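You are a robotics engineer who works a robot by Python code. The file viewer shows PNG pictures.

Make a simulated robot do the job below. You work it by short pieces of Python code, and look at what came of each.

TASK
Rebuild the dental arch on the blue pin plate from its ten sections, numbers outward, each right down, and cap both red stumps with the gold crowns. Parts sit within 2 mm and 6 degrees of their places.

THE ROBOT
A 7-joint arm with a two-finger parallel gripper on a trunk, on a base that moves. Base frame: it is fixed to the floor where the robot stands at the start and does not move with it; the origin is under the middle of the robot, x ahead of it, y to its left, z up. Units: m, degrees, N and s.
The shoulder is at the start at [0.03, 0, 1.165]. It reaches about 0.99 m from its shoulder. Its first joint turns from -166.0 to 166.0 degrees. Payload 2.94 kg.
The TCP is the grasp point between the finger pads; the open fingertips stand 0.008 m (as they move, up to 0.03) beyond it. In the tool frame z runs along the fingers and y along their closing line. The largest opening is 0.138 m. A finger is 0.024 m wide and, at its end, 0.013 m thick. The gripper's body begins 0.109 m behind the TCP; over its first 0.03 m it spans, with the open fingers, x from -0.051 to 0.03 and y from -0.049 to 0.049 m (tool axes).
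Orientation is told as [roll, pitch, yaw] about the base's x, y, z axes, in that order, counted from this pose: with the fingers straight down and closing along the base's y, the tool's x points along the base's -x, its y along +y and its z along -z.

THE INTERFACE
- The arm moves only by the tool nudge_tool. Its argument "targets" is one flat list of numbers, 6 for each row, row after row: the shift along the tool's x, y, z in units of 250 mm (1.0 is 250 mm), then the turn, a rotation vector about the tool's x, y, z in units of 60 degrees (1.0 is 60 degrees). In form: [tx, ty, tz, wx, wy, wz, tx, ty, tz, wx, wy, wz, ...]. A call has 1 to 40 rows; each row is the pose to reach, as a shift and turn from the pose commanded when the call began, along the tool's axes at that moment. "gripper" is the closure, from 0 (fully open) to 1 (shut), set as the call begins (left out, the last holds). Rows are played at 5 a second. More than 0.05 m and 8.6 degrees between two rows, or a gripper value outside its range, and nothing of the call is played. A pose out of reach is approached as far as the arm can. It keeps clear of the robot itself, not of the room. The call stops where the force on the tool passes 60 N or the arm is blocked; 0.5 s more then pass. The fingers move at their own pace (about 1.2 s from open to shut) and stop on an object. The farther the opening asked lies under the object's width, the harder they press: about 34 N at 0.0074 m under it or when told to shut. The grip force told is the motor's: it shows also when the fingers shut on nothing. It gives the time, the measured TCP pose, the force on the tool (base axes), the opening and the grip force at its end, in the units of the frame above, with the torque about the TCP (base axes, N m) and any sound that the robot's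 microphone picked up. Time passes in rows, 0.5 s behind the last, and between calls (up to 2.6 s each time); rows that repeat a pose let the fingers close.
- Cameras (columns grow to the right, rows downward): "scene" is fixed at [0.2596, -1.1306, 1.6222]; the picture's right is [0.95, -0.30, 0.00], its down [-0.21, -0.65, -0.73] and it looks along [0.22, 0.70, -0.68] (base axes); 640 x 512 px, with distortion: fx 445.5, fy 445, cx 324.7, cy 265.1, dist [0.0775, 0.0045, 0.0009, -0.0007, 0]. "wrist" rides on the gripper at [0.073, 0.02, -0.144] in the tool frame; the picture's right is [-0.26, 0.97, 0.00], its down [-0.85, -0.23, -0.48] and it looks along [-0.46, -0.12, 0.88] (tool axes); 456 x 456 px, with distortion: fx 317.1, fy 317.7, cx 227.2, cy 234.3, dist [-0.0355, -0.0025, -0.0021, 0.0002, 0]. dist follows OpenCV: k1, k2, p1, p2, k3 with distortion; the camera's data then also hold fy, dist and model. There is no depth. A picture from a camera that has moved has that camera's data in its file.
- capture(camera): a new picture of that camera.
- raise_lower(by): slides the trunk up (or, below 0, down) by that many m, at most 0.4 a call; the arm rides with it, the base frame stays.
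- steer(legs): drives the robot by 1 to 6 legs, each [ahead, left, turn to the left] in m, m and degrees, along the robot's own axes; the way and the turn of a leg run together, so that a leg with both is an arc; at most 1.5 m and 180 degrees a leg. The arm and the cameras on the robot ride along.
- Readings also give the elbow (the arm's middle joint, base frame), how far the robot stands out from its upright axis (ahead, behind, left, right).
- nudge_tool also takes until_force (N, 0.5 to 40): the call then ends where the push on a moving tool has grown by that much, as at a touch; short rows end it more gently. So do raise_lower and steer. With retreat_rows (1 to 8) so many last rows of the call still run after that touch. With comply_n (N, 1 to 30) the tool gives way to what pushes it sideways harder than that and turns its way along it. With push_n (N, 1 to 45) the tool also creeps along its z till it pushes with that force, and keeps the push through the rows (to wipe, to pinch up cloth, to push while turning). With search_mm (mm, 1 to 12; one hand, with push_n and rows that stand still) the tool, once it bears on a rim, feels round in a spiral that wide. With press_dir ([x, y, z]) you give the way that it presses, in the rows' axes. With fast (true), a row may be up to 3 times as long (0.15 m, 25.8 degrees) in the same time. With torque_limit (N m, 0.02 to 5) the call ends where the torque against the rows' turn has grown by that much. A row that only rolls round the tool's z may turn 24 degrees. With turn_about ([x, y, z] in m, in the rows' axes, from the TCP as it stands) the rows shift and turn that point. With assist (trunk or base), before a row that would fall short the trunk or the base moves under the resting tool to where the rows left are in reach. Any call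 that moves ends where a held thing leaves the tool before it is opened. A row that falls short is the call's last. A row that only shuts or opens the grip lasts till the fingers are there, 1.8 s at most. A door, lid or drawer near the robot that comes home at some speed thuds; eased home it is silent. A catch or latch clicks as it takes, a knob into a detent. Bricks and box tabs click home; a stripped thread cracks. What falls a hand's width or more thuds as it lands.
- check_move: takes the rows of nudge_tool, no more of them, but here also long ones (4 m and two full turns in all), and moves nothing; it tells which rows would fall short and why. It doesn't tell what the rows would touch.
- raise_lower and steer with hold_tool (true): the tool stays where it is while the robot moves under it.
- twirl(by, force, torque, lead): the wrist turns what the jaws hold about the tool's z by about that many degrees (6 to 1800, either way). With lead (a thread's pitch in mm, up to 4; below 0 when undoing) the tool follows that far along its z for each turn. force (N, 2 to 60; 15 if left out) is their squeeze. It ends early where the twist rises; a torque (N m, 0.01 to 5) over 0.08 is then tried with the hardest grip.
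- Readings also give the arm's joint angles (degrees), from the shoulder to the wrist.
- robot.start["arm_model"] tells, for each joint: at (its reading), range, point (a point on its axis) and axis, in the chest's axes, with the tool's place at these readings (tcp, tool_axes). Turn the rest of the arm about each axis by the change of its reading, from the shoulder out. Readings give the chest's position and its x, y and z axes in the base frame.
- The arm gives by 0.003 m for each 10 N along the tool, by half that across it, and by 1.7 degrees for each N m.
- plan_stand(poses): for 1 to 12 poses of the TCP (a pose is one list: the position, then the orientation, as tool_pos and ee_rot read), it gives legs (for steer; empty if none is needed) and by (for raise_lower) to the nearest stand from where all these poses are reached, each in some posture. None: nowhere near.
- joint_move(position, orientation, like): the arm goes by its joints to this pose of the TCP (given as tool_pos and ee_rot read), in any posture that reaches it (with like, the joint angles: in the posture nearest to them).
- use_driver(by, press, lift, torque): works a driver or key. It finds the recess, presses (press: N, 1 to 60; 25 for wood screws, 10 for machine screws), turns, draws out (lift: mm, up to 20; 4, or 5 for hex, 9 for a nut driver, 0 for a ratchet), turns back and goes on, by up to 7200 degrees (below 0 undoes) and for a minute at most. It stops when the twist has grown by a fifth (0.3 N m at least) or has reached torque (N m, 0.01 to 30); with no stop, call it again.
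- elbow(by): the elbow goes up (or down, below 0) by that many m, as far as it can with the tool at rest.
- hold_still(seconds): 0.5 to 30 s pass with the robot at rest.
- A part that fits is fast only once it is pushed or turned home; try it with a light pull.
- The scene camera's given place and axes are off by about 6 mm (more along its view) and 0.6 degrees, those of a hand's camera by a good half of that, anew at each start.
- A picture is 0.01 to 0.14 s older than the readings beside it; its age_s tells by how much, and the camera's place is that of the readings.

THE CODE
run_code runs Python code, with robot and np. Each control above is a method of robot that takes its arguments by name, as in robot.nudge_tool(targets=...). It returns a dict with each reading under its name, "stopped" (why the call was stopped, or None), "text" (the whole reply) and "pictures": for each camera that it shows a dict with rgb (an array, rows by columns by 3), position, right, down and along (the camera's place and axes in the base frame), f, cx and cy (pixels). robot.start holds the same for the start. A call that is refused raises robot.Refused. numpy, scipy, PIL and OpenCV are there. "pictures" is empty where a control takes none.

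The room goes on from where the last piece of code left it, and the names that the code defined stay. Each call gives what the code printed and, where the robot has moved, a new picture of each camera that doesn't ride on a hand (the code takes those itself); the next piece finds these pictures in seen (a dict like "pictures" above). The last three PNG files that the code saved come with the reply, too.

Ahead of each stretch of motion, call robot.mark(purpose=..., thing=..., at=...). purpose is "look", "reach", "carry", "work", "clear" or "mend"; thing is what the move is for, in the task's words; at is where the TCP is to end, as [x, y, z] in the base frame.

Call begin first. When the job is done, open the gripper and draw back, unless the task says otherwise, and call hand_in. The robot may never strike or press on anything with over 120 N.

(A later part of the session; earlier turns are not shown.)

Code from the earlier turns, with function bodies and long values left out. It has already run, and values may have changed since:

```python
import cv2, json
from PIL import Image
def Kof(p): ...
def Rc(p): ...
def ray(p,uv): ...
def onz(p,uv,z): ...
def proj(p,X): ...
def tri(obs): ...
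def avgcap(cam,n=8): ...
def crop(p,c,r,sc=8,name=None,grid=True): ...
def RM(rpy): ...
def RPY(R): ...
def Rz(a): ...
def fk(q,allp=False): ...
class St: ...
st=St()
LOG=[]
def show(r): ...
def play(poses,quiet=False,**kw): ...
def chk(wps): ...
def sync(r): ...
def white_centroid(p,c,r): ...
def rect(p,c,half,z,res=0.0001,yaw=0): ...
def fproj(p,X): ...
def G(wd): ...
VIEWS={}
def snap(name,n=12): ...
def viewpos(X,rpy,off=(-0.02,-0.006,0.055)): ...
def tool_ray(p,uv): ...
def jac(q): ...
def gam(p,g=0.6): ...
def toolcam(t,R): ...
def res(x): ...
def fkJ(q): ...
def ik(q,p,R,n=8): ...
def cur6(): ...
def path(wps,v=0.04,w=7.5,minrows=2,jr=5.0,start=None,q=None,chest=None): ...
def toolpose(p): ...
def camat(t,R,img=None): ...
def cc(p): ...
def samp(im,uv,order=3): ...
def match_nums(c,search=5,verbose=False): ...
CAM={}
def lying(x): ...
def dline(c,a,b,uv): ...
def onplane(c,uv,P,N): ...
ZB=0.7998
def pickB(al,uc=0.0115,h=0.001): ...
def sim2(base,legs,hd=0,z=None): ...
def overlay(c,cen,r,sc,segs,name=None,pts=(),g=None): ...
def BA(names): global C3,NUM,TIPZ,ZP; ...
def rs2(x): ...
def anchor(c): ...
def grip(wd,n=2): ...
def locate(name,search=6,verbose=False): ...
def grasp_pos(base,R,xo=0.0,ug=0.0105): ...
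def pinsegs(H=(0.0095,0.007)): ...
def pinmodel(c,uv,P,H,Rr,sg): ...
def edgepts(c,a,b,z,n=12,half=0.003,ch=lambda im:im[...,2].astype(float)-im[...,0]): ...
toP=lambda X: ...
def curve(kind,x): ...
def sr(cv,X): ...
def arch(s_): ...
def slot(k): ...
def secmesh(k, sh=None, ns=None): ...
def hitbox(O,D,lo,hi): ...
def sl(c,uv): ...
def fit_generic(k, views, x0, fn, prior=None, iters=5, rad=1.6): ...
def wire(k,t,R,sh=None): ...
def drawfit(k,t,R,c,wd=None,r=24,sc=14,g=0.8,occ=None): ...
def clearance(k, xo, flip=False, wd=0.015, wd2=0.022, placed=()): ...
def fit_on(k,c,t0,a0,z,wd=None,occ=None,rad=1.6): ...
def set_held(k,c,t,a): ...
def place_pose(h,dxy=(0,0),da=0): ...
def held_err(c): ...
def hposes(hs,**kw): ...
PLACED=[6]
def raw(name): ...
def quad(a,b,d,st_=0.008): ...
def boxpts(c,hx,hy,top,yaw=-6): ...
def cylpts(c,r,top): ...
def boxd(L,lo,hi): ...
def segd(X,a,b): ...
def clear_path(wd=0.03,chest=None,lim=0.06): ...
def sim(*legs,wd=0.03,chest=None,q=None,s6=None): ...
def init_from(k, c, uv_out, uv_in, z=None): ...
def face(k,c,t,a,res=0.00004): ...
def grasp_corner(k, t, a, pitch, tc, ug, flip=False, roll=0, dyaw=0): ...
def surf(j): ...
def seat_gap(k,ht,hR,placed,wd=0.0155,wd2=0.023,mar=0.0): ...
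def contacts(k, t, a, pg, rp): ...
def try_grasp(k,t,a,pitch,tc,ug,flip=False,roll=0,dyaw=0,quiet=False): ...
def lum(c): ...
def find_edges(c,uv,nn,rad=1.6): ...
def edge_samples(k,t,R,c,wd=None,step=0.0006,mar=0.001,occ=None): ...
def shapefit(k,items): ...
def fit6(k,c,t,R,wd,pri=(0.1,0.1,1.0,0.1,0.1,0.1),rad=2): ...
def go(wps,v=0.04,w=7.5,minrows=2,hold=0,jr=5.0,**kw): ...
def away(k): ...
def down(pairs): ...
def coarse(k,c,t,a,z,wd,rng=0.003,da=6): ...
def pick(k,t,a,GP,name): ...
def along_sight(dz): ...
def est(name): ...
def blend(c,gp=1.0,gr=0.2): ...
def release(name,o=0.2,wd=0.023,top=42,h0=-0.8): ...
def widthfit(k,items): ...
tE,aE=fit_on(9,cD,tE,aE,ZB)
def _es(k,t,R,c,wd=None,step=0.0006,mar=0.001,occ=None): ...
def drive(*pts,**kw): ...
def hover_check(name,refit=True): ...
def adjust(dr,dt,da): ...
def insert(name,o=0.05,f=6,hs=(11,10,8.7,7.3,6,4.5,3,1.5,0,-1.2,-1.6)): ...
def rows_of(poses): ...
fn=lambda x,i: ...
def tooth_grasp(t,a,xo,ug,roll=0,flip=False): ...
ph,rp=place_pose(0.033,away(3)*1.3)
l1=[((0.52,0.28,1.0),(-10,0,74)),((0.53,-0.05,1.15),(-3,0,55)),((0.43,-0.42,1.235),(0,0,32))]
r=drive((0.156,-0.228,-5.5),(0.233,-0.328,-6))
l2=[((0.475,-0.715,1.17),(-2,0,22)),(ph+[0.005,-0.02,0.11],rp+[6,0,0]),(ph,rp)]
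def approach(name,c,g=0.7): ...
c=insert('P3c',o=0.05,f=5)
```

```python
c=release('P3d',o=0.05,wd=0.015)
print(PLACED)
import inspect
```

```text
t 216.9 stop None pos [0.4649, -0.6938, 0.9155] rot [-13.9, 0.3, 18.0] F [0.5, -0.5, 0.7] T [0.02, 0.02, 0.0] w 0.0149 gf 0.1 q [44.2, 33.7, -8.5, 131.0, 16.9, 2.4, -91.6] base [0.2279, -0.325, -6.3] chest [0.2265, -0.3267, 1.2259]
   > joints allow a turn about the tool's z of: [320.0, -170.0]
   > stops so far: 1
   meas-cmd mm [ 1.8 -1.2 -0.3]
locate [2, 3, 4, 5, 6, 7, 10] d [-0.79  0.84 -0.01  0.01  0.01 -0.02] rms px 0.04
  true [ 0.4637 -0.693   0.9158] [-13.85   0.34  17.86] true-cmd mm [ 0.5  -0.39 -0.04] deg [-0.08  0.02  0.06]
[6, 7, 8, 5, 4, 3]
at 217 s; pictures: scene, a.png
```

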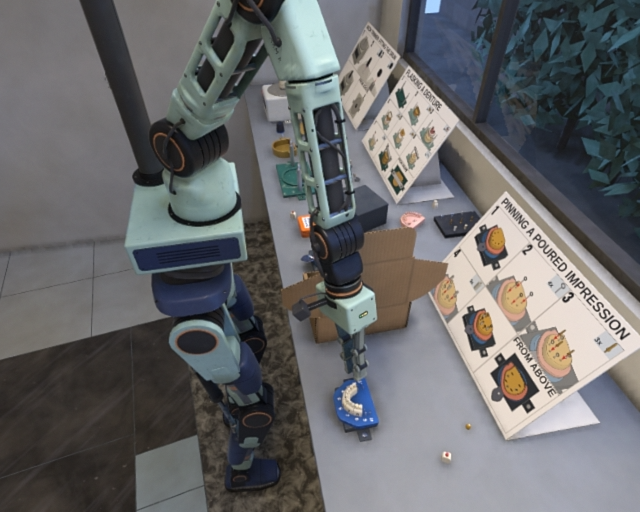

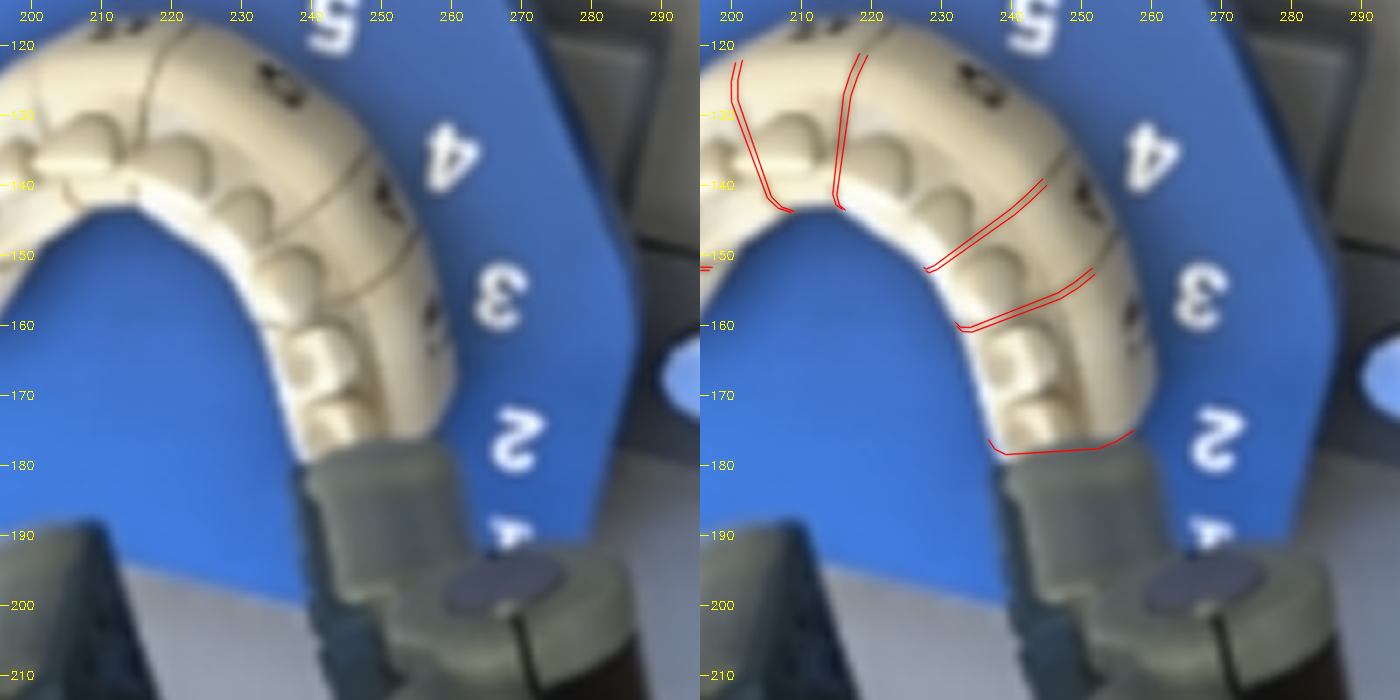

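```python
tF=np.array([0.673,0.227,ZB])
def seen_in(X,m=10):
    out=[]
    for n,c in CAM.items():
        d=np.array(X)-c['position']
        if d@c['along']<0.05 or (d@c['along'])/np.linalg.norm(d)<0.65: continue
        uv=fproj(c,np.array(X))[0]
        if (uv>m).all() and (uv<456-m).all(): out.append((n,uv.round(),round(np.linalg.norm(d),3),round(np.degrees(np.arctan2(-d[1],-d[0]))),round(np.degrees(np.arcsin(-d[2]/np.linalg.norm(d))))))
    return out
ims=[]
for nm,X in (('E',tE),('F',tF)):
    s=seen_in(X+[0,0,0.01]); print(nm,s)
    for n,uv,d,az,el in s[:5]:
        o=crop(CAM[n],uv,20,9); cv2.putText(o,nm+' '+n,(100,350),0,0.7,(255,0,0),2); ims.append(o)
while len(ims)%4: ims.append(np.zeros_like(ims[0]))
Image.fromarray(np.vstack([np.hstack(ims[i:i+4]) for i in range(0,len(ims),4)])).save('a.png')
```

```text
E [('W1', array([324., 182.]), np.float64(0.589), -152, 65), ('B5', array([224., 438.]), np.float64(0.917), -94, 9), ('D1', array([316., 138.]), np.float64(0.262), -62, 55), ('V2', array([204.,  67.]), np.float64(0.41), 120, 86), ('A1', array([208., 361.]), np.float64(0.743), -90, 18)]
F [('D1', array([182., 337.]), np.float64(0.487), -103, 26), ('D2', array([428., 370.]), np.float64(0.378), -117, 32), ('V2', array([351., 257.]), np.float64(0.522), -124, 52), ('V3', array([173., 249.]), np.float64(0.486), -179, 57), ('A1', array([149., 396.]), np.float64(1.038), -99, 13), ('H4', array([ 10., 112.]), np.float64(0.319), 166, 43)]
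at 217 s; pictures: a.png
```

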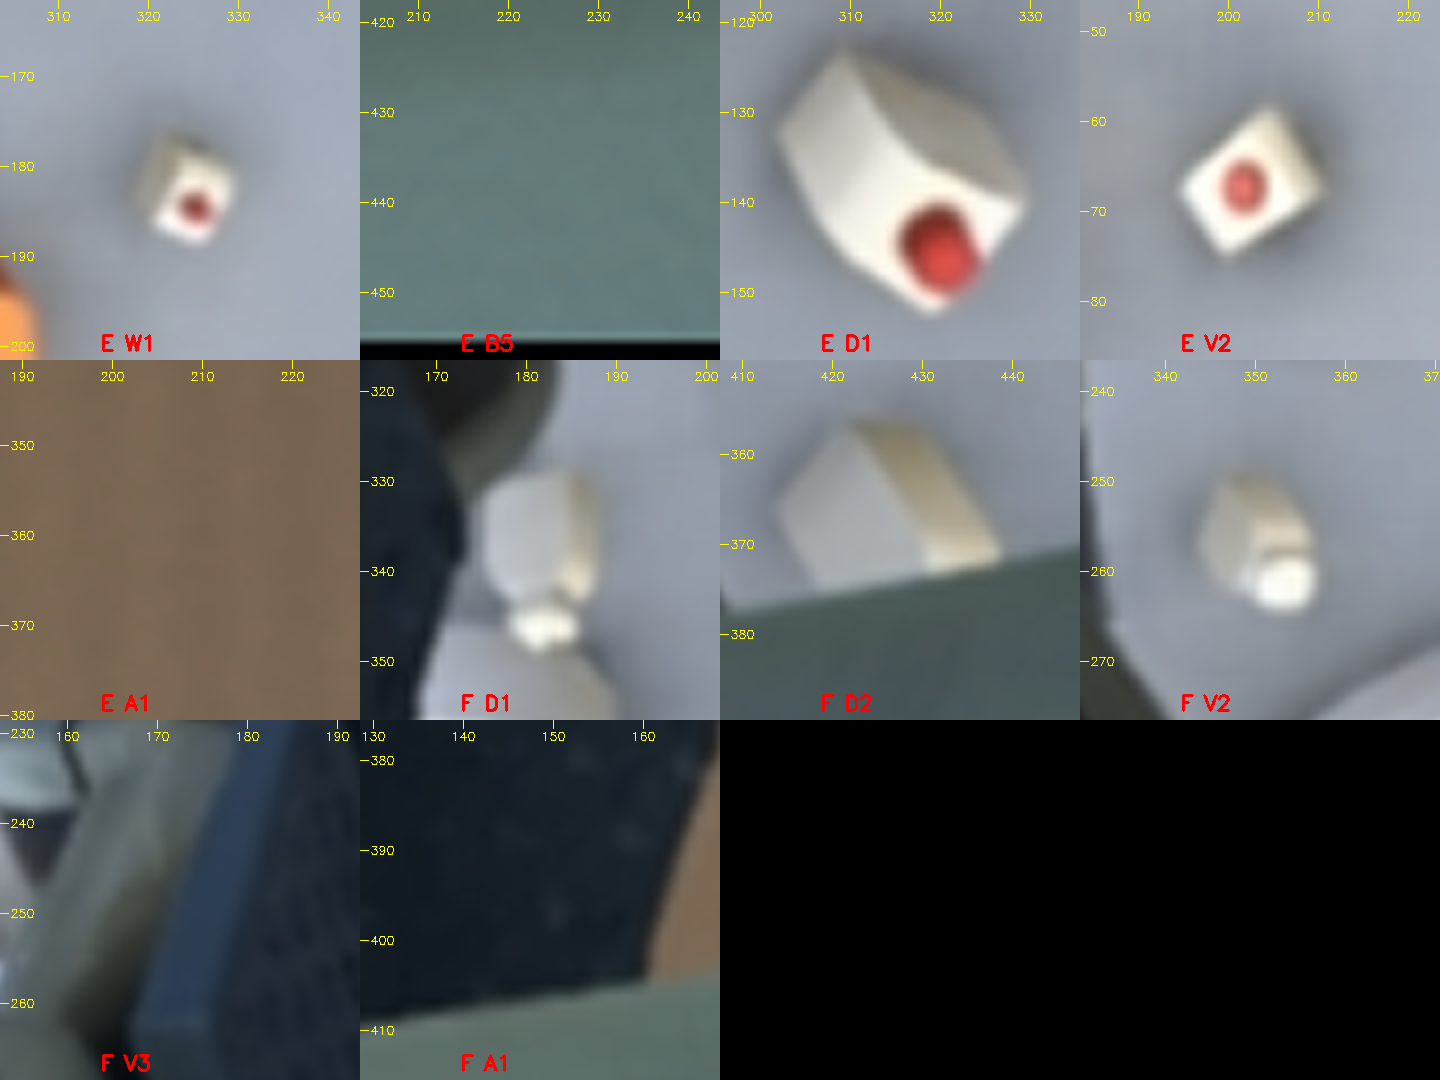

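```python
rv=(-14,-6,22); pv=viewpos(tE+[0,0,0.01],rv,(-0.02,-0.006,0.075)); print(pv)
W=[((0.47,-0.72,1.13),(-5,0,18)),((0.52,-0.57,1.23),(0,-5,18)),((0.58,-0.38,1.2),(0,-5,18)),((0.52,-0.13,1.03),(-8,-6,20)),(pv,rv)]
pg,rp,ht,hR=try_grasp(2,tE,aE,-5,0.0040,0.009)
sim(W,[(pg+[0,0,0.03],rp),(pg,rp)])
print(chk(W))
```

```text
[ 0.4693 -0.0539  0.8786]
(-5, 0.004, 0.009, 0, 0) width 15.1  t-4.2..4.2 u9.4..13.9 t-4.5..4.5 u9.4..13.9 stands high by {}
39 rows q [-51.  43.  20. 128. -63.  32. 100.] margin [113.  74. 109.  10. 101.  47.  72.] elbow [ 0.44 -0.13  1.47] err 0.0
   clear: {'lid': (0.028, 'body', 0), 'orange': (0.046, 'tip', 149)}
17 rows q [-39.  47.  15. 130. -93.  10.  81.] margin [113.  71. 125.  14.  71.  83.  72.] elbow [ 0.49 -0.17  1.45] err 0.0001
   clear: {'orange': (0.025, 'finger', 149)}
39 rows
every row is in reach
None
at 217 s; pictures: scene
```

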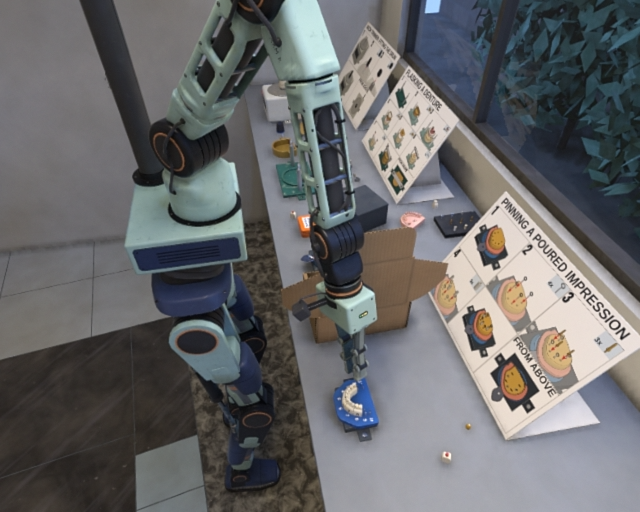

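```python
robot.mark(purpose='reach',thing='arch section with the red stump',at=pv.tolist())
r=go(W,gripper=G(0.03))
V=snap('E1'); c=est('E1'); uv=fproj(c,tE+[0,0,0.01])[0]
Image.fromarray(np.hstack([cv2.resize(V['rgb'],(720,720),interpolation=cv2.INTER_CUBIC),drawfit(2,tE,Rz(aE),c,0.03,30,12)])).save('a.png')
```

```text
t 222.7 stop stopped in row 23: the arm was blocked (arm near the robot's body); the commanded pose is now the measured one pos [0.5714, -0.3011, 1.1665] rot [-1.4, -5.0, 18.2] F [-0.4, 1.1, 0.8] T [-0.03, -0.02, 0.0] w 0.0299 gf 0.0 q [-28.8, -10.4, -15.3, 130.6, -3.8, 54.4, -8.8] base [0.2279, -0.325, -6.3] chest [0.2265, -0.3263, 1.2258]
   > joints allow a turn about the tool's z of: [0.0, -170.0]
   > stops so far: 2
   > stopped in row 23: the arm was blocked (arm near the robot's body); the commanded pose is now the measured one
   meas-cmd mm [0. 0. 0.]
dz read -0.14 gain 0.79 dxy [0.1 0.1] drot [0.   0.06 0.07]
at 223 s; pictures: scene, a.png
```

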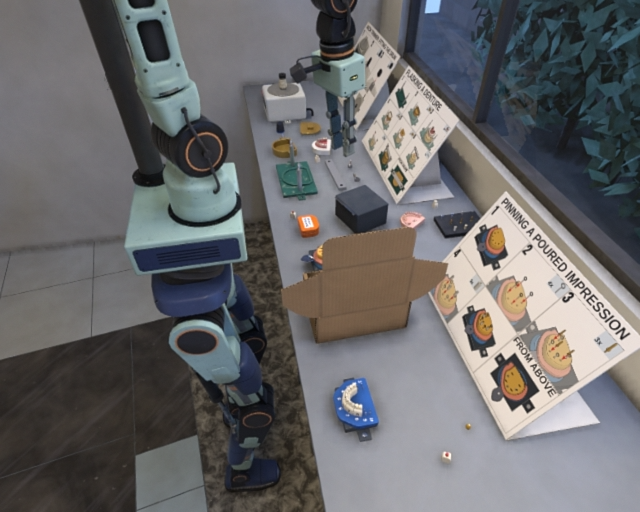

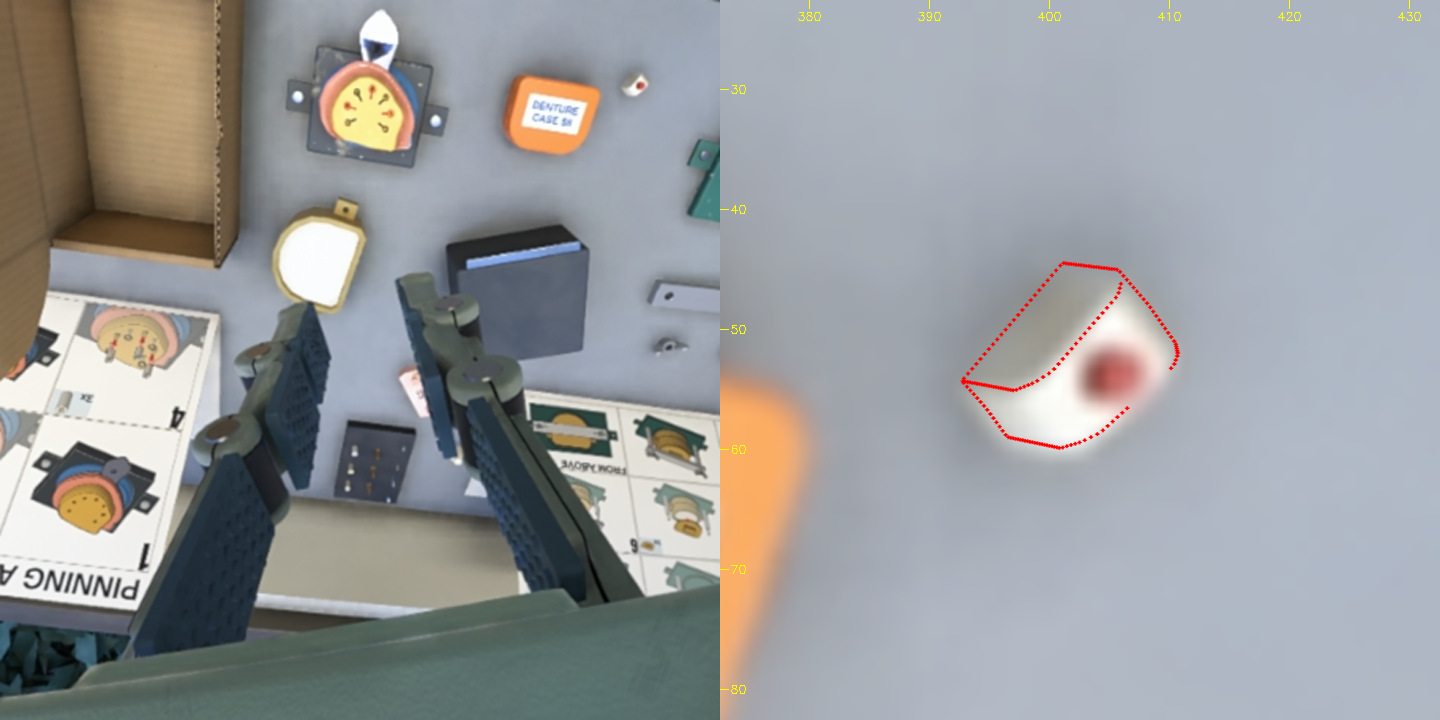

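```python
rv=(-14,-3,28); pv=viewpos(tE+[0,0,0.01],rv,(-0.02,-0.006,0.07)); print(pv)
W=[((0.575,-0.2,1.11),(-3,-2,22)),((0.53,-0.085,0.99),(-9,-2,26)),(pv,rv)]
sim(W); chk(W)
# distances camera/body to the first links at the stop
ch,Ca=np.array(st.r['chest position']),np.array(st.r['chest axes']).T
print((fkJ(st.r['joint angles'])[3]@Ca.T+ch).round(3))
sh=(fkJ(st.r['joint angles'])[3]@Ca.T+ch)[1]
print([round(np.linalg.norm((y[:3]+RM(y[3:])@[0.11,0.02,-0.16]-sh)[:2]),3).item() for y in st.Y[::10]])
print([(l[0].round(2),np.round(l[2]['joint angles'])) for l in LOG if l[0][2]>1.05])
```

```text
[ 0.4722 -0.0568  0.8751]
15 rows q [-76.  42.  -9. 127. -22.  19.  57.] margin [ 88.  74. 132.  17. 142.  61. 115.] elbow [ 0.35 -0.08  1.47] err 0.0
   clear: {'orange': (0.041, 'tip', 149)}
15 rows
every row is in reach
[[ 0.256 -0.33   1.086]
 [ 0.256 -0.33   1.226]
 [ 0.238 -0.337  1.332]
 [ 0.23  -0.35   1.586]
 [ 0.342 -0.334  1.558]
 [ 0.545 -0.301  1.437]
 [ 0.551 -0.301  1.368]]
[0.191, 0.199, 0.208, 0.219, 0.229, 0.239, 0.248, 0.257, 0.265, 0.272, 0.278, 0.281, 0.283, 0.284, 0.284]
[(array([ 0.35, -0.2 ,  1.2 ]), array([ 59.,  -1.,  27., 105.,   0.,  76., -32.])), (array([ 0.39, -0.52,  1.22]), array([ 34.,  20.,  61.,  97., -18.,  74.,  20.])), (array([ 0.56, -0.03,  1.08]), array([-53.,  16.,  -3., 117.,   1.,  47.,   9.])), (array([ 0.53, -0.19,  1.23]), array([-21.,   0., -38., 110.,   0.,  70.,  57.])), (array([ 0.46, -0.12,  1.06]), array([-20.,  43.,  53.,  95., -38.,  62.,   6.])), (array([ 0.43, -0.42,  1.24]), array([ 24.,  -3., -16., 111.,  -1.,  71., -77.])), (array([ 0.57, -0.3 ,  1.17]), array([-29., -10., -15., 131.,  -4.,  54.,  -9.]))]
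at 223 s; pictures: scene
```

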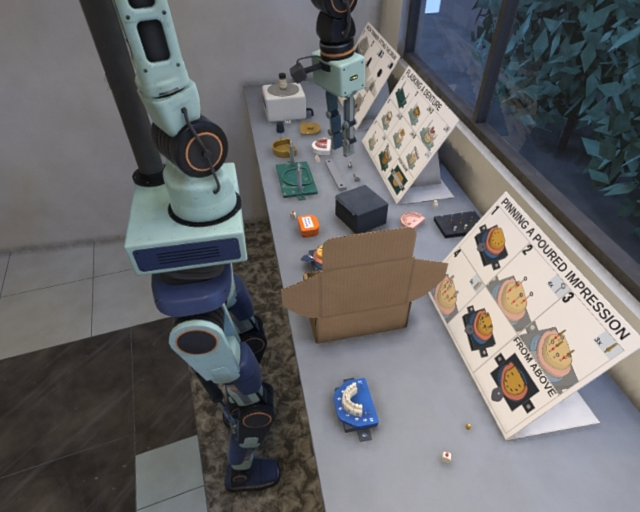

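```python
VIEWS['E0']=VIEWS['E1'];CAM['E0']=CAM['E1']
robot.mark(purpose='reach',thing='arch section with the red stump',at=pv.tolist())
r=go(W)
V=snap('E1'); c=est('E1'); uv=fproj(c,tE+[0,0,0.01])[0]
Image.fromarray(np.hstack([cv2.resize(V['rgb'],(720,720),interpolation=cv2.INTER_CUBIC),drawfit(2,tE,Rz(aE),c,0.03,30,12)])).save('a.png')
```

```text
t 226.1 stop None pos [0.4714, -0.0563, 0.8748] rot [-13.9, -3.1, 27.9] F [0.4, 0.0, 0.1] T [0.0, 0.02, 0.01] w 0.0299 gf 0.0 q [-78.0, 41.8, -10.4, 127.1, -19.6, 18.4, 55.0] base [0.2279, -0.325, -6.3] chest [0.2265, -0.3267, 1.2262]
   > joints allow a turn about the tool's z of: [170.0, -270.0]
   > stops so far: 2
   meas-cmd mm [-0.8  0.5 -0.3]
dz read -0.42 gain 0.7 dxy [-0.6  0.6] drot [ 0.09  0.01 -0.11]
at 226 s; pictures: scene, a.png
```

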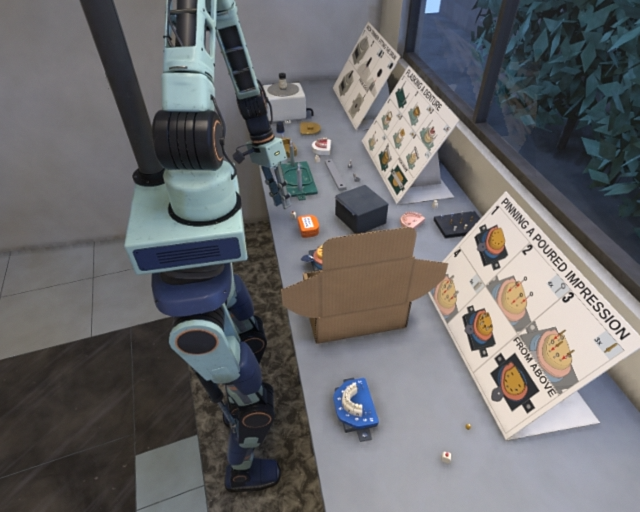

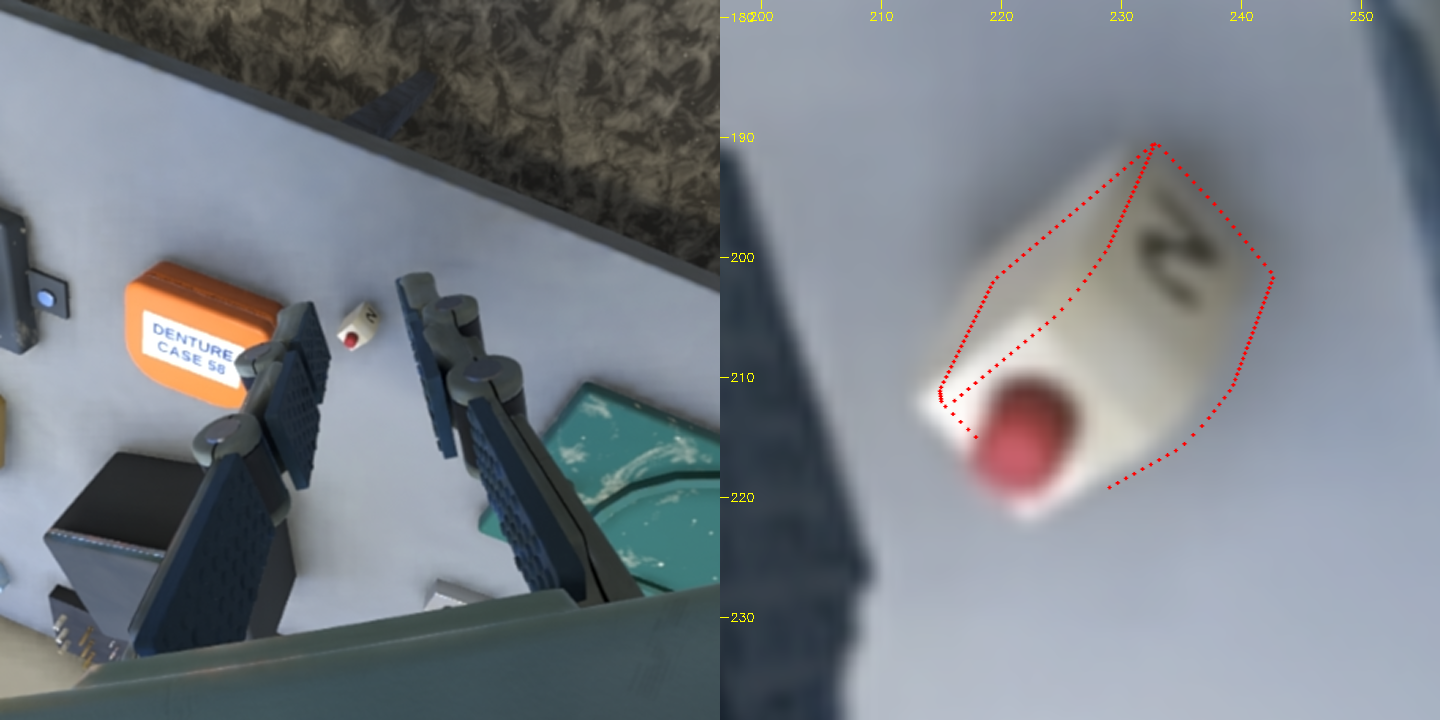

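```python
t1,a1=coarse(2,c,tE,aE,ZB,0.03,0.003,6)
Image.fromarray(np.hstack([drawfit(2,t1,Rz(a1),c,0.03,25,9),face(2,c,t1,a1)[:450]])).save('a.png')
GP=dict(pitch=-3,tc=0.0038,ug=0.009)
pg,rp,ht,hR=try_grasp(2,t1,a1,**GP)
for tc in (0.0045,0.005,0.0055): try_grasp(2,t1,a1,-3,tc,0.009)
W=[(pg+[0,0,0.028],rp)]; sim(W,[(pg,rp)]); print(pg,rp)
```

```text
fit [503.97 -67.45 142.92] rms 0.35 n 77 sd [0.12 0.08 0.6 ]
(-3, 0.0038, 0.009, 0, 0) width 15.1  t-4.2..4.2 u9.4..13.9 t-4.5..4.1 u9.4..13.9 stands high by {}
(-3, 0.0045, 0.009, 0, 0) width 15.1  t-4.2..4.2 u9.4..13.9 t-4.5..4.5 u9.4..13.9 stands high by {}
(-3, 0.005, 0.009, 0, 0) width 15.1  t-4.2..4.2 u9.4..13.9 t-4.5..4.5 u9.4..13.9 stands high by {}
(-3, 0.0055, 0.009, 0, 0) width 15.1  t-4.2..4.2 u9.4..13.9 t-4.5..4.5 u9.4..13.9 stands high by {}
16 rows q [-46.  41.   7. 130. -34.   8.  26.] margin [ 86.  76. 136.  16. 130.  97. 117.] elbow [ 0.46 -0.16  1.48] err 0.0
   clear: {'orange': (0.027, 'tip', 84)}
5 rows q [-49.  46.   4. 128. -34.   4.  27.] margin [115.  72. 140.  17. 130. 107. 145.] elbow [ 0.46 -0.14  1.45] err 0.0
   clear: {'orange': (0.024, 'finger', 149)}
[ 0.508  -0.0623  0.8379] [ 0.     -3.     52.9151]
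at 226 s; pictures: a.png
```

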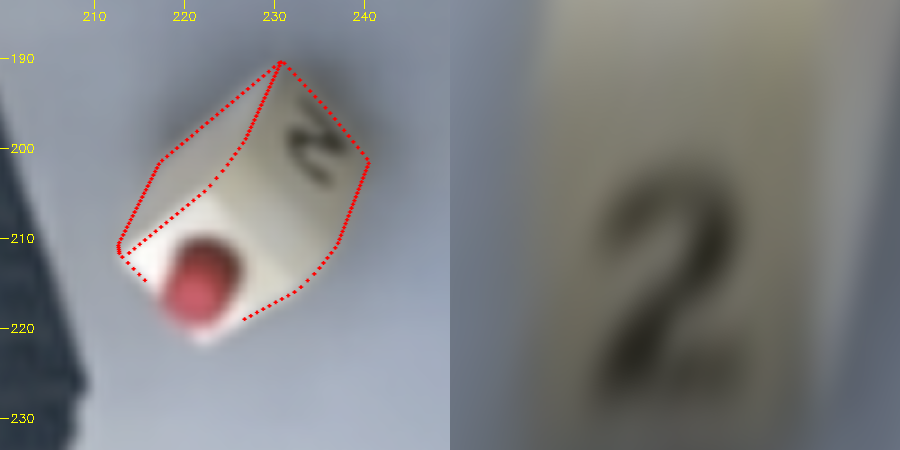

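```python
robot.mark(purpose='reach',thing='arch section 2',at=pg.tolist())
r=go(W,jr=7)
V=snap('E2'); c=est('E2')
t2,a2=coarse(2,c,t1,a1,ZB,0.03,0.003,3)
Image.fromarray(np.hstack([cv2.resize(V['rgb'],(720,720),interpolation=cv2.INTER_CUBIC),drawfit(2,t2,Rz(a2),c,0.03,30,12)])).save('a.png')
```

```text
t 228.8 stop None pos [0.5086, -0.063, 0.8669] rot [-0.1, -2.8, 53.1] F [0.0, -0.4, -0.1] T [0.0, -0.02, 0.02] w 0.0299 gf 0.1 q [-46.2, 40.8, 7.3, 129.9, -33.5, 8.1, 25.5] base [0.2279, -0.325, -6.3] chest [0.2268, -0.3268, 1.2262]
   > joints allow a turn about the tool's z of: [250.0, -230.0]
   > stops so far: 2
   meas-cmd mm [ 0.6 -0.7  1. ]
dz read 1.58 gain 0.44 dxy [ 0.6 -0.6] drot [-0.16  0.02  0.14]
fit [503.63 -66.52 143.93] rms 0.24 n 94 sd [0.05 0.04 0.52]
at 229 s; pictures: scene, a.png
```

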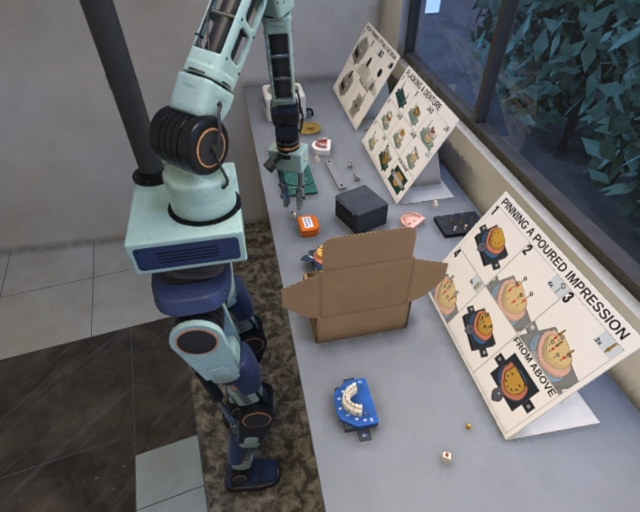

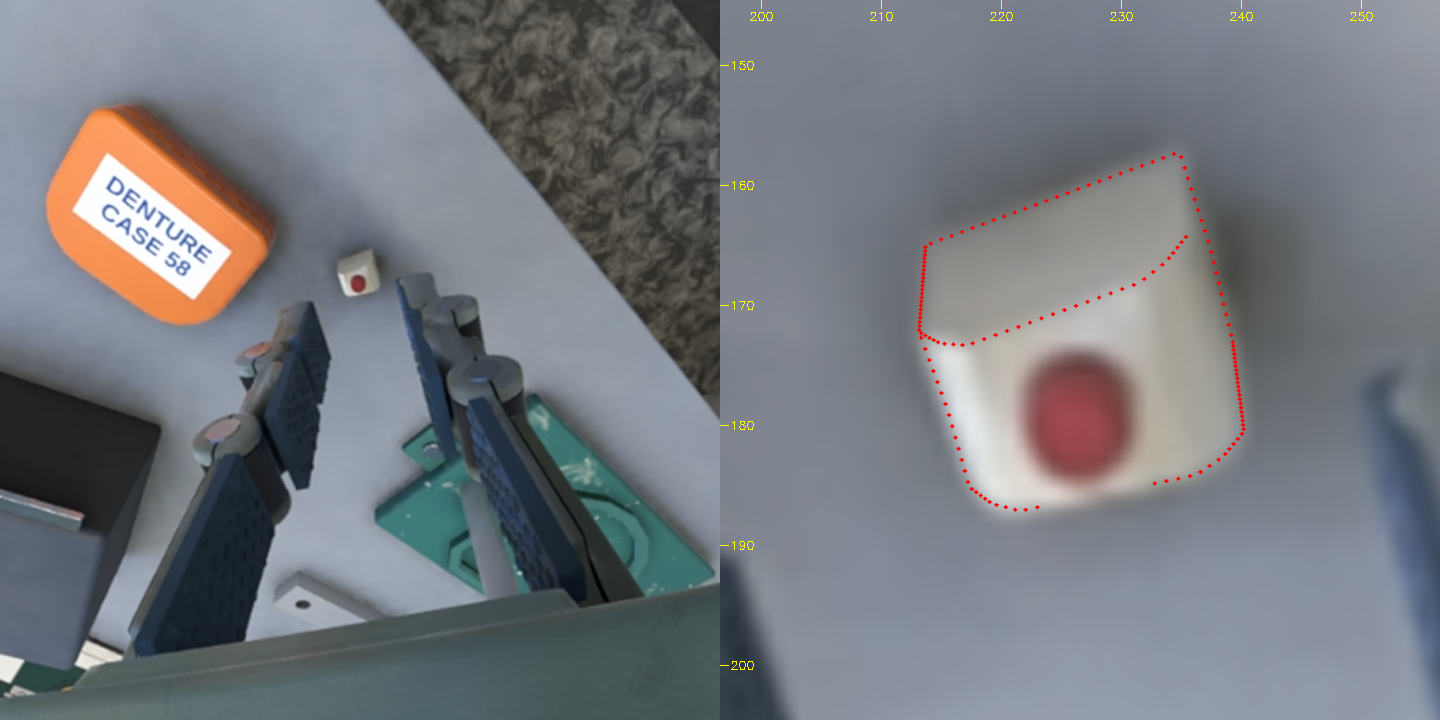

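```python
GP=dict(pitch=-3,tc=0.004,ug=0.009)
c=pick(2,t2,a2,GP,'E3')
```

```text
(-3, 0.004, 0.009, 0, 0) width 15.1  t-4.2..4.2 u9.4..13.9 t-4.5..4.3 u9.4..13.9 stands high by {}
t 231.2 stop None pos [0.5081, -0.0617, 0.8376] rot [0.1, -2.8, 54.1] F [-0.5, -0.6, -1.0] T [0.0, 0.01, 0.02] w 0.0153 gf 23.0 q [-49.6, 45.8, 3.8, 128.1, -34.2, 4.1, 25.9] base [0.2279, -0.3249, -6.3] chest [0.2264, -0.3266, 1.2262]
   > mean force: [-0.12, 0.13, 0.22]
   > joints allow a turn about the tool's z of: [250.0, -240.0]
   > stops so far: 2
   meas-cmd mm [ 0.7 -0.2 -0.3]
dz read -0.23 gain 0.33 dxy [0.7 0.2] drot [-0.09  0.2   0.22]
fit [503.62 -66.68 143.92] rms 0.22 n 54 sd [0.09 0.06 0.54]
fit6 [0.02 0.07 0.08 0.25 0.07 0.12] rms 0.2 n 54 sd [0.13 0.16 0.41 0.34 0.77 0.53]
in hand [ 0.0083 -0.      0.0376] planned [0.0083 0.0001 0.0377] yaw vs plan [-0.19  0.11 -0.23] {}
at 231 s; pictures: scene, a.png
```

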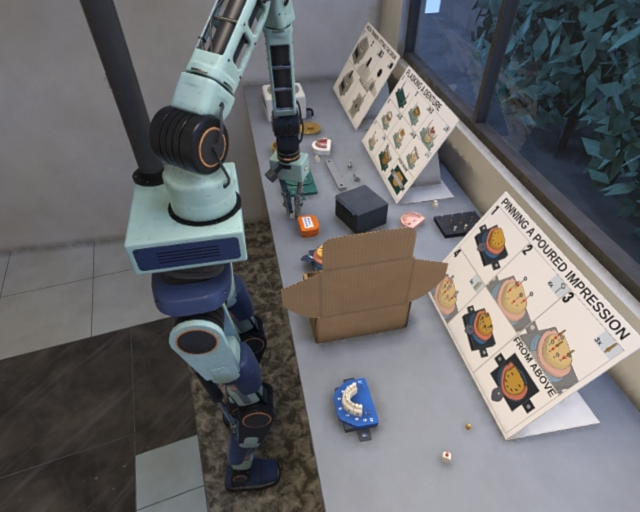

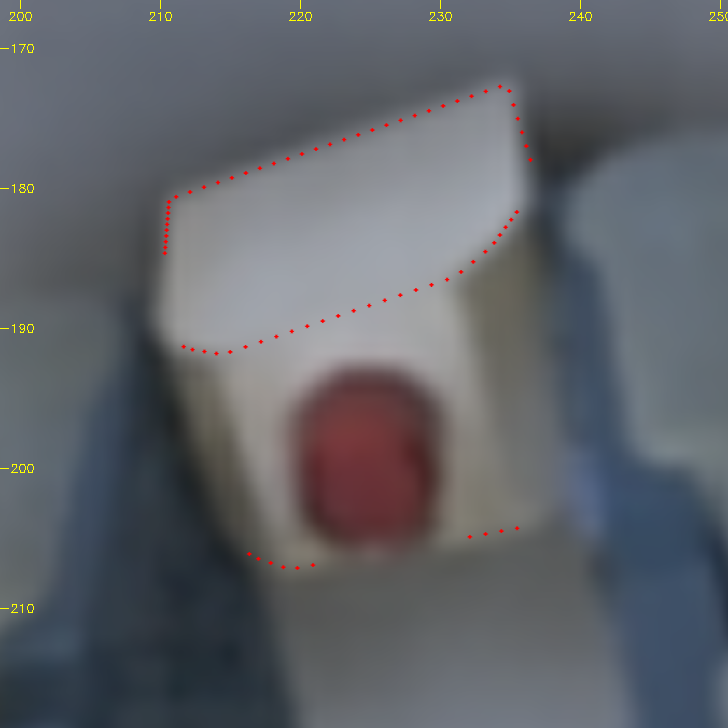

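```python
def shd(): return round(min(np.linalg.norm((y[:3]+RM(y[3:])@[0.11,0.02,-0.16]-sh)[:2]) for y in st.Y),3)
st.pyaw=6; st.bias=np.zeros(2) if not np.isscalar(st.bias) else st.bias
ph,rh=place_pose(0.033,away(2)*1.3); print(ph,rh,st.bias)
W=[(st.p+[0.002,-0.002,0.07],(0,-3,54)),((0.57,-0.18,1.08),(0,0,48)),((0.6,-0.38,1.21),(0,0,38)),((0.56,-0.56,1.235),(0,0,25)),((0.5,-0.71,1.15),(0,-2,12)),(ph+[0,-0.003,0.07],rh),(ph,rh)]
sim(W,wd=0.015); print(shd()); chk(W)
```

```text
[ 0.4803 -0.6959  0.8972] [ 0.1059 -2.8087  6.6637] [0. 0.]
38 rows q [ 50.  40.  -5. 117.  15.  22. -81.] margin [114.  72. 115.  15. 130.  44.  91.] elbow [ 0.4  -0.55  1.48] err 0.0
   clear: {'orange': (0.029, 'finger', 0)}
0.237
38 rows
every row is in reach
at 231 s; pictures: scene
```

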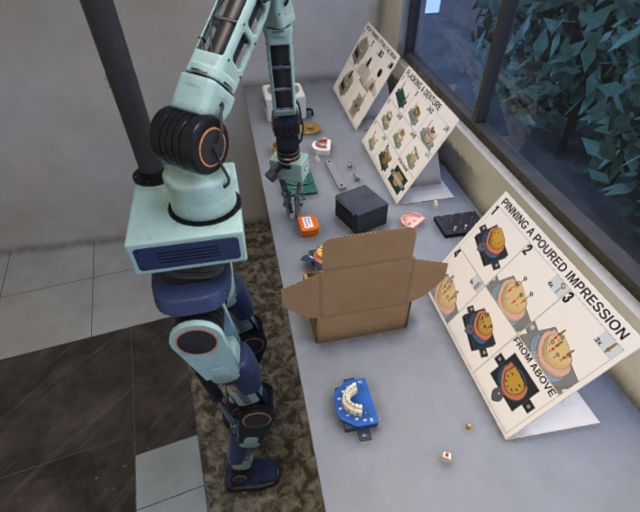

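```python
robot.mark(purpose='carry',thing='arch section 2',at=place_pose(0)[0].tolist())
r=go(W)
if not r['stopped']: c=hover_check('P2')
```

```text
t 239.2 stop None pos [0.4802, -0.6955, 0.8958] rot [0.3, -2.8, 6.9] F [-0.2, -0.1, 0.2] T [0.02, 0.0, -0.02] w 0.0153 gf 23.4 q [50.5, 40.4, -4.5, 117.3, 15.1, 22.2, -81.0] base [0.2279, -0.3249, -6.3] chest [0.2264, -0.3266, 1.2257]
   > joints allow a turn about the tool's z of: [300.0, -160.0]
   > stops so far: 2
   meas-cmd mm [-0.1  0.4 -1.4]
locate [2, 3, 4, 5, 6, 7, 10] d [ 0.06 -0.98  0.44 -0.01  0.   -0.04] rms px 0.05
  true [ 0.4801 -0.6967  0.8965] [ 0.32 -2.81  6.83] true-cmd mm [-0.18 -0.8  -0.67] deg [0.21 0.03 0.18]
section vs place (out,tang,up) mm [-0.55 -1.03 32.33] rot [ 0.   -0.21  0.18]
in-hand refit [0.04 0.   0.24] 0.23 53 [0.11 0.05 0.56]
at 239 s; pictures: scene, a.png
```

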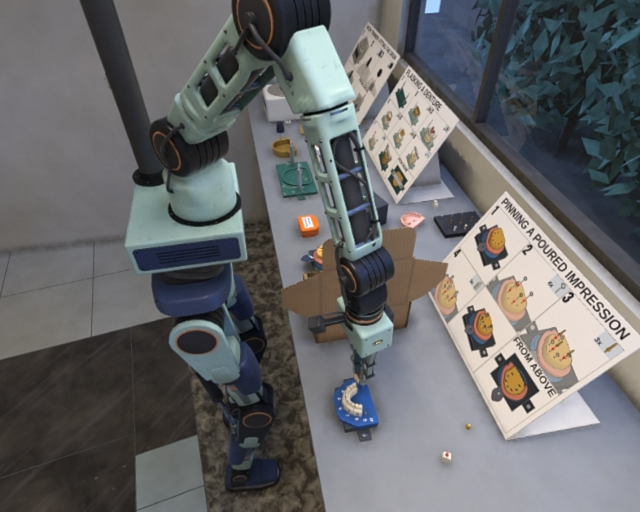

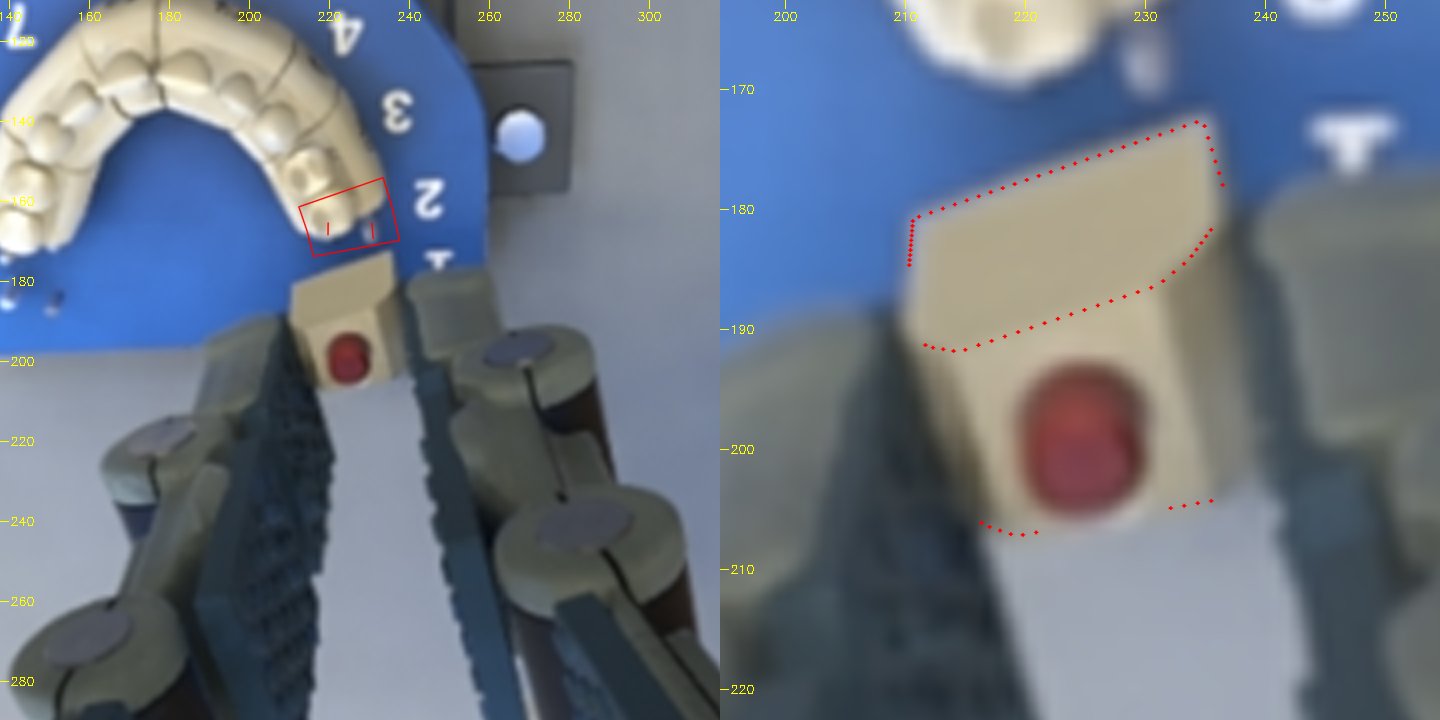

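```python
c=approach('P2b',c)
```

```text
t 240.8 stop None pos [0.4799, -0.6951, 0.876] rot [0.4, -2.7, 6.8] F [-0.4, 0.4, -0.1] T [-0.02, 0.0, -0.02] w 0.0153 gf 22.7 q [51.4, 43.2, -3.6, 116.8, 15.4, 19.9, -81.6] base [0.2279, -0.325, -6.3] chest [0.2264, -0.3267, 1.2257]
   > joints allow a turn about the tool's z of: [300.0, -160.0]
   > stops so far: 2
   meas-cmd mm [0.9 1.1 0.3]
locate [3, 4, 5, 6, 7, 10] d [-0.44  0.14  0.61 -0.02 -0.    0.05] rms px 0.05
  true [ 0.4792 -0.6962  0.8763] [ 0.3  -2.73  6.88] true-cmd mm [ 0.15 -0.07  0.62] deg [0.19 0.1  0.22]
section vs place (out,tang,up) mm [ 0.02 -0.14 12.13] rot [ 0.08 -0.2   0.22]
at 241 s; pictures: scene, a.png
```

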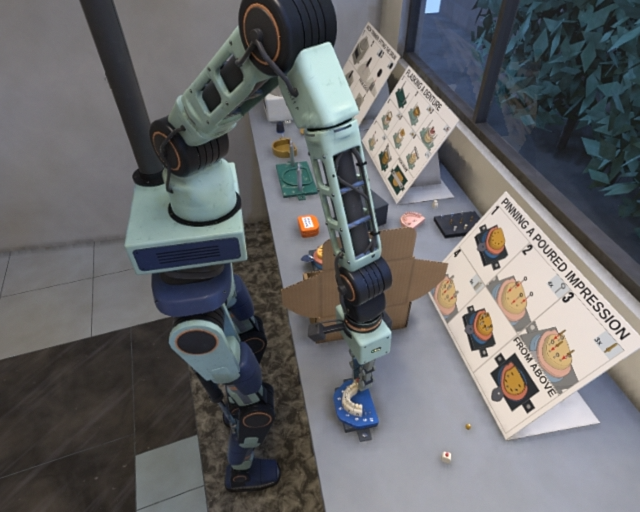

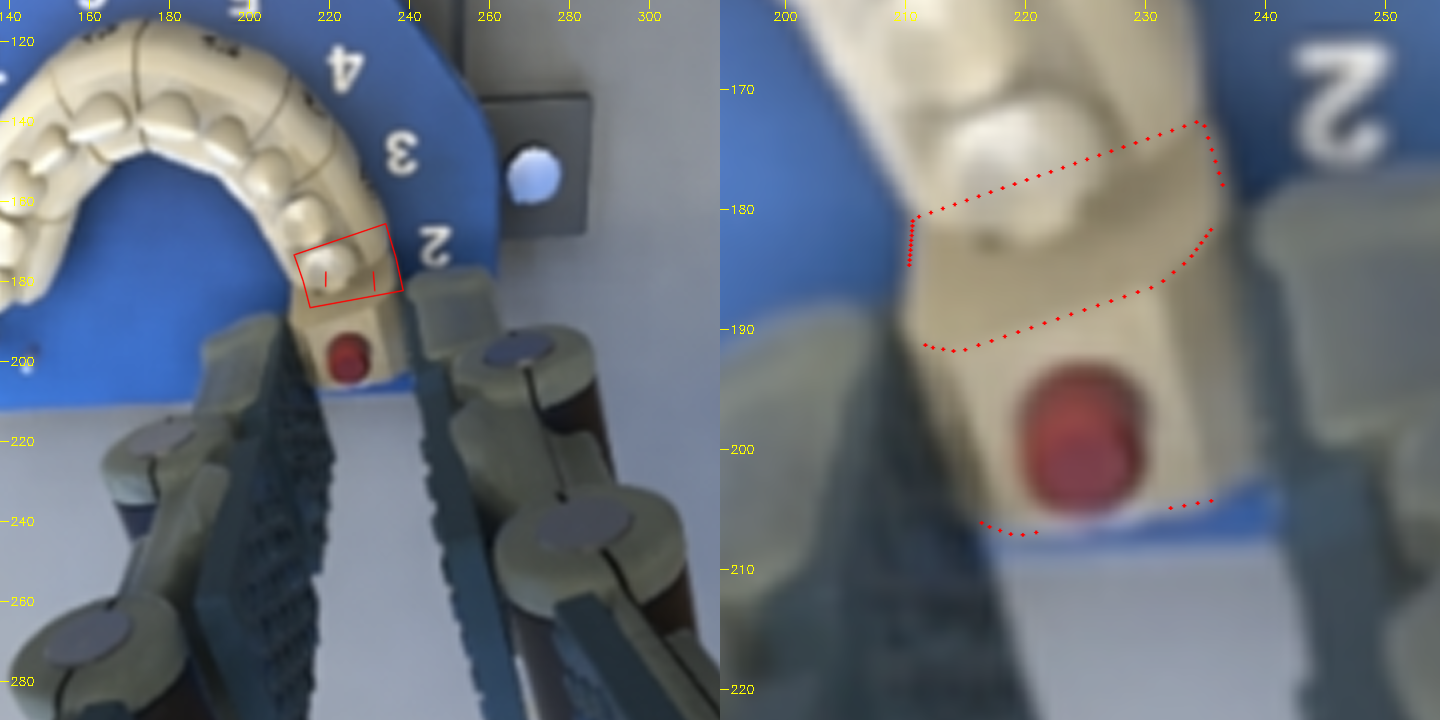

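```python
blend(c,0.7); c=insert('P2c',o=0.05,f=5)
```

```text
t 243.2 stop None pos [0.4795, -0.6958, 0.8616] rot [0.4, -2.7, 6.8] F [0.1, 0.8, -0.6] T [-0.02, -0.01, 0.0] w 0.0153 gf 23.2 q [51.9, 45.2, -3.0, 116.3, 15.5, 18.4, -81.8] base [0.2279, -0.3249, -6.3] chest [0.2264, -0.3266, 1.2258]
   > joints allow a turn about the tool's z of: [300.0, -160.0]
   > stops so far: 2
   meas-cmd mm [ 0.5  0.4 -1. ]
locate [3, 4, 5, 6, 7, 10] d [-0.44 -0.01  0.98 -0.01  0.01  0.02] rms px 0.06
  true [ 0.4793 -0.6962  0.8631] [ 0.32 -2.77  6.85] true-cmd mm [ 0.25 -0.03  0.55] deg [0.21 0.07 0.2 ]
section vs place (out,tang,up) mm [ 0.06 -0.27 -1.04] rot [ 0.04 -0.22  0.2 ]
at 243 s; pictures: scene, a.png
```

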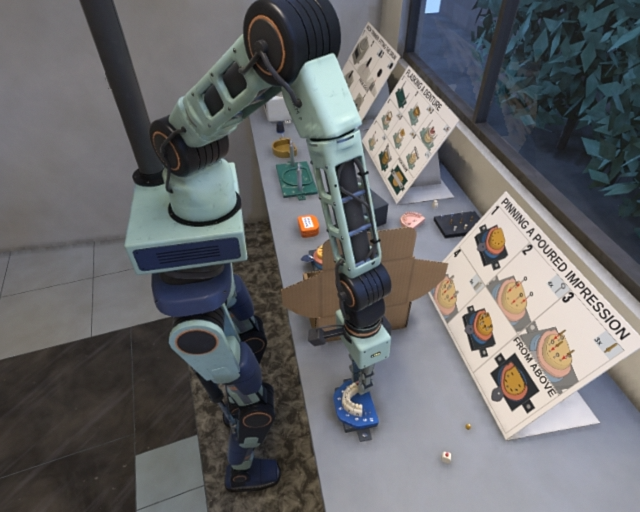

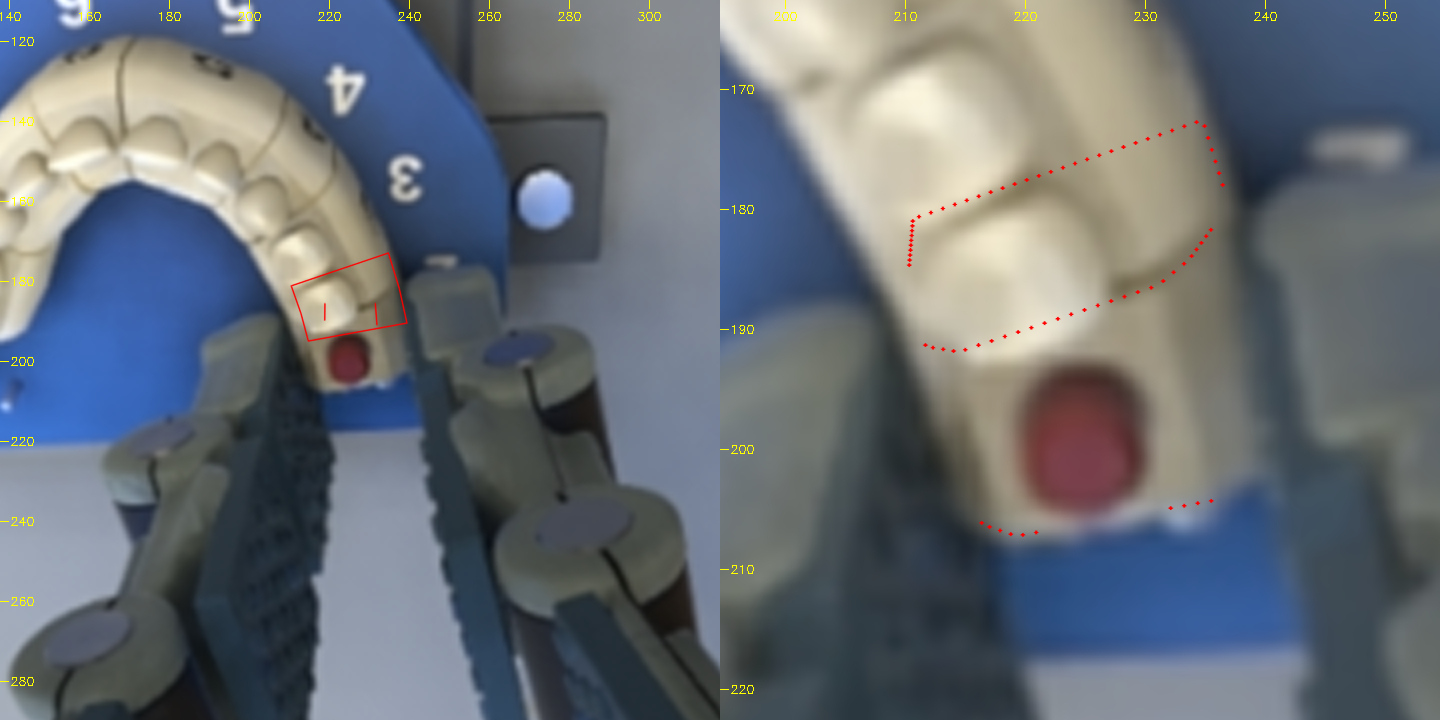

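```python
c=release('P2d',o=0.05,h0=-1.4)
```

```text
t 245.3 stop None pos [0.478, -0.6954, 0.9059] rot [0.3, -2.7, 6.8] F [-0.3, -0.1, 0.3] T [0.0, 0.0, -0.01] w 0.0227 gf 0.0 q [50.7, 38.9, -4.5, 117.8, 14.3, 23.1, -80.4] base [0.2279, -0.3249, -6.3] chest [0.2265, -0.3267, 1.2257]
   > joints allow a turn about the tool's z of: [300.0, -160.0]
   > stops so far: 2
   meas-cmd mm [-1.   0.8 -0.3]
locate [2, 3, 4, 5, 6, 7, 10] d [-0.28 -0.64  0.57 -0.02 -0.01  0.01] rms px 0.05
  true [ 0.4784 -0.696   0.9057] [ 0.25 -2.74  6.85] true-cmd mm [-0.64  0.11 -0.5 ] deg [0.13 0.09 0.19]
at 245 s; pictures: scene, a.png
```

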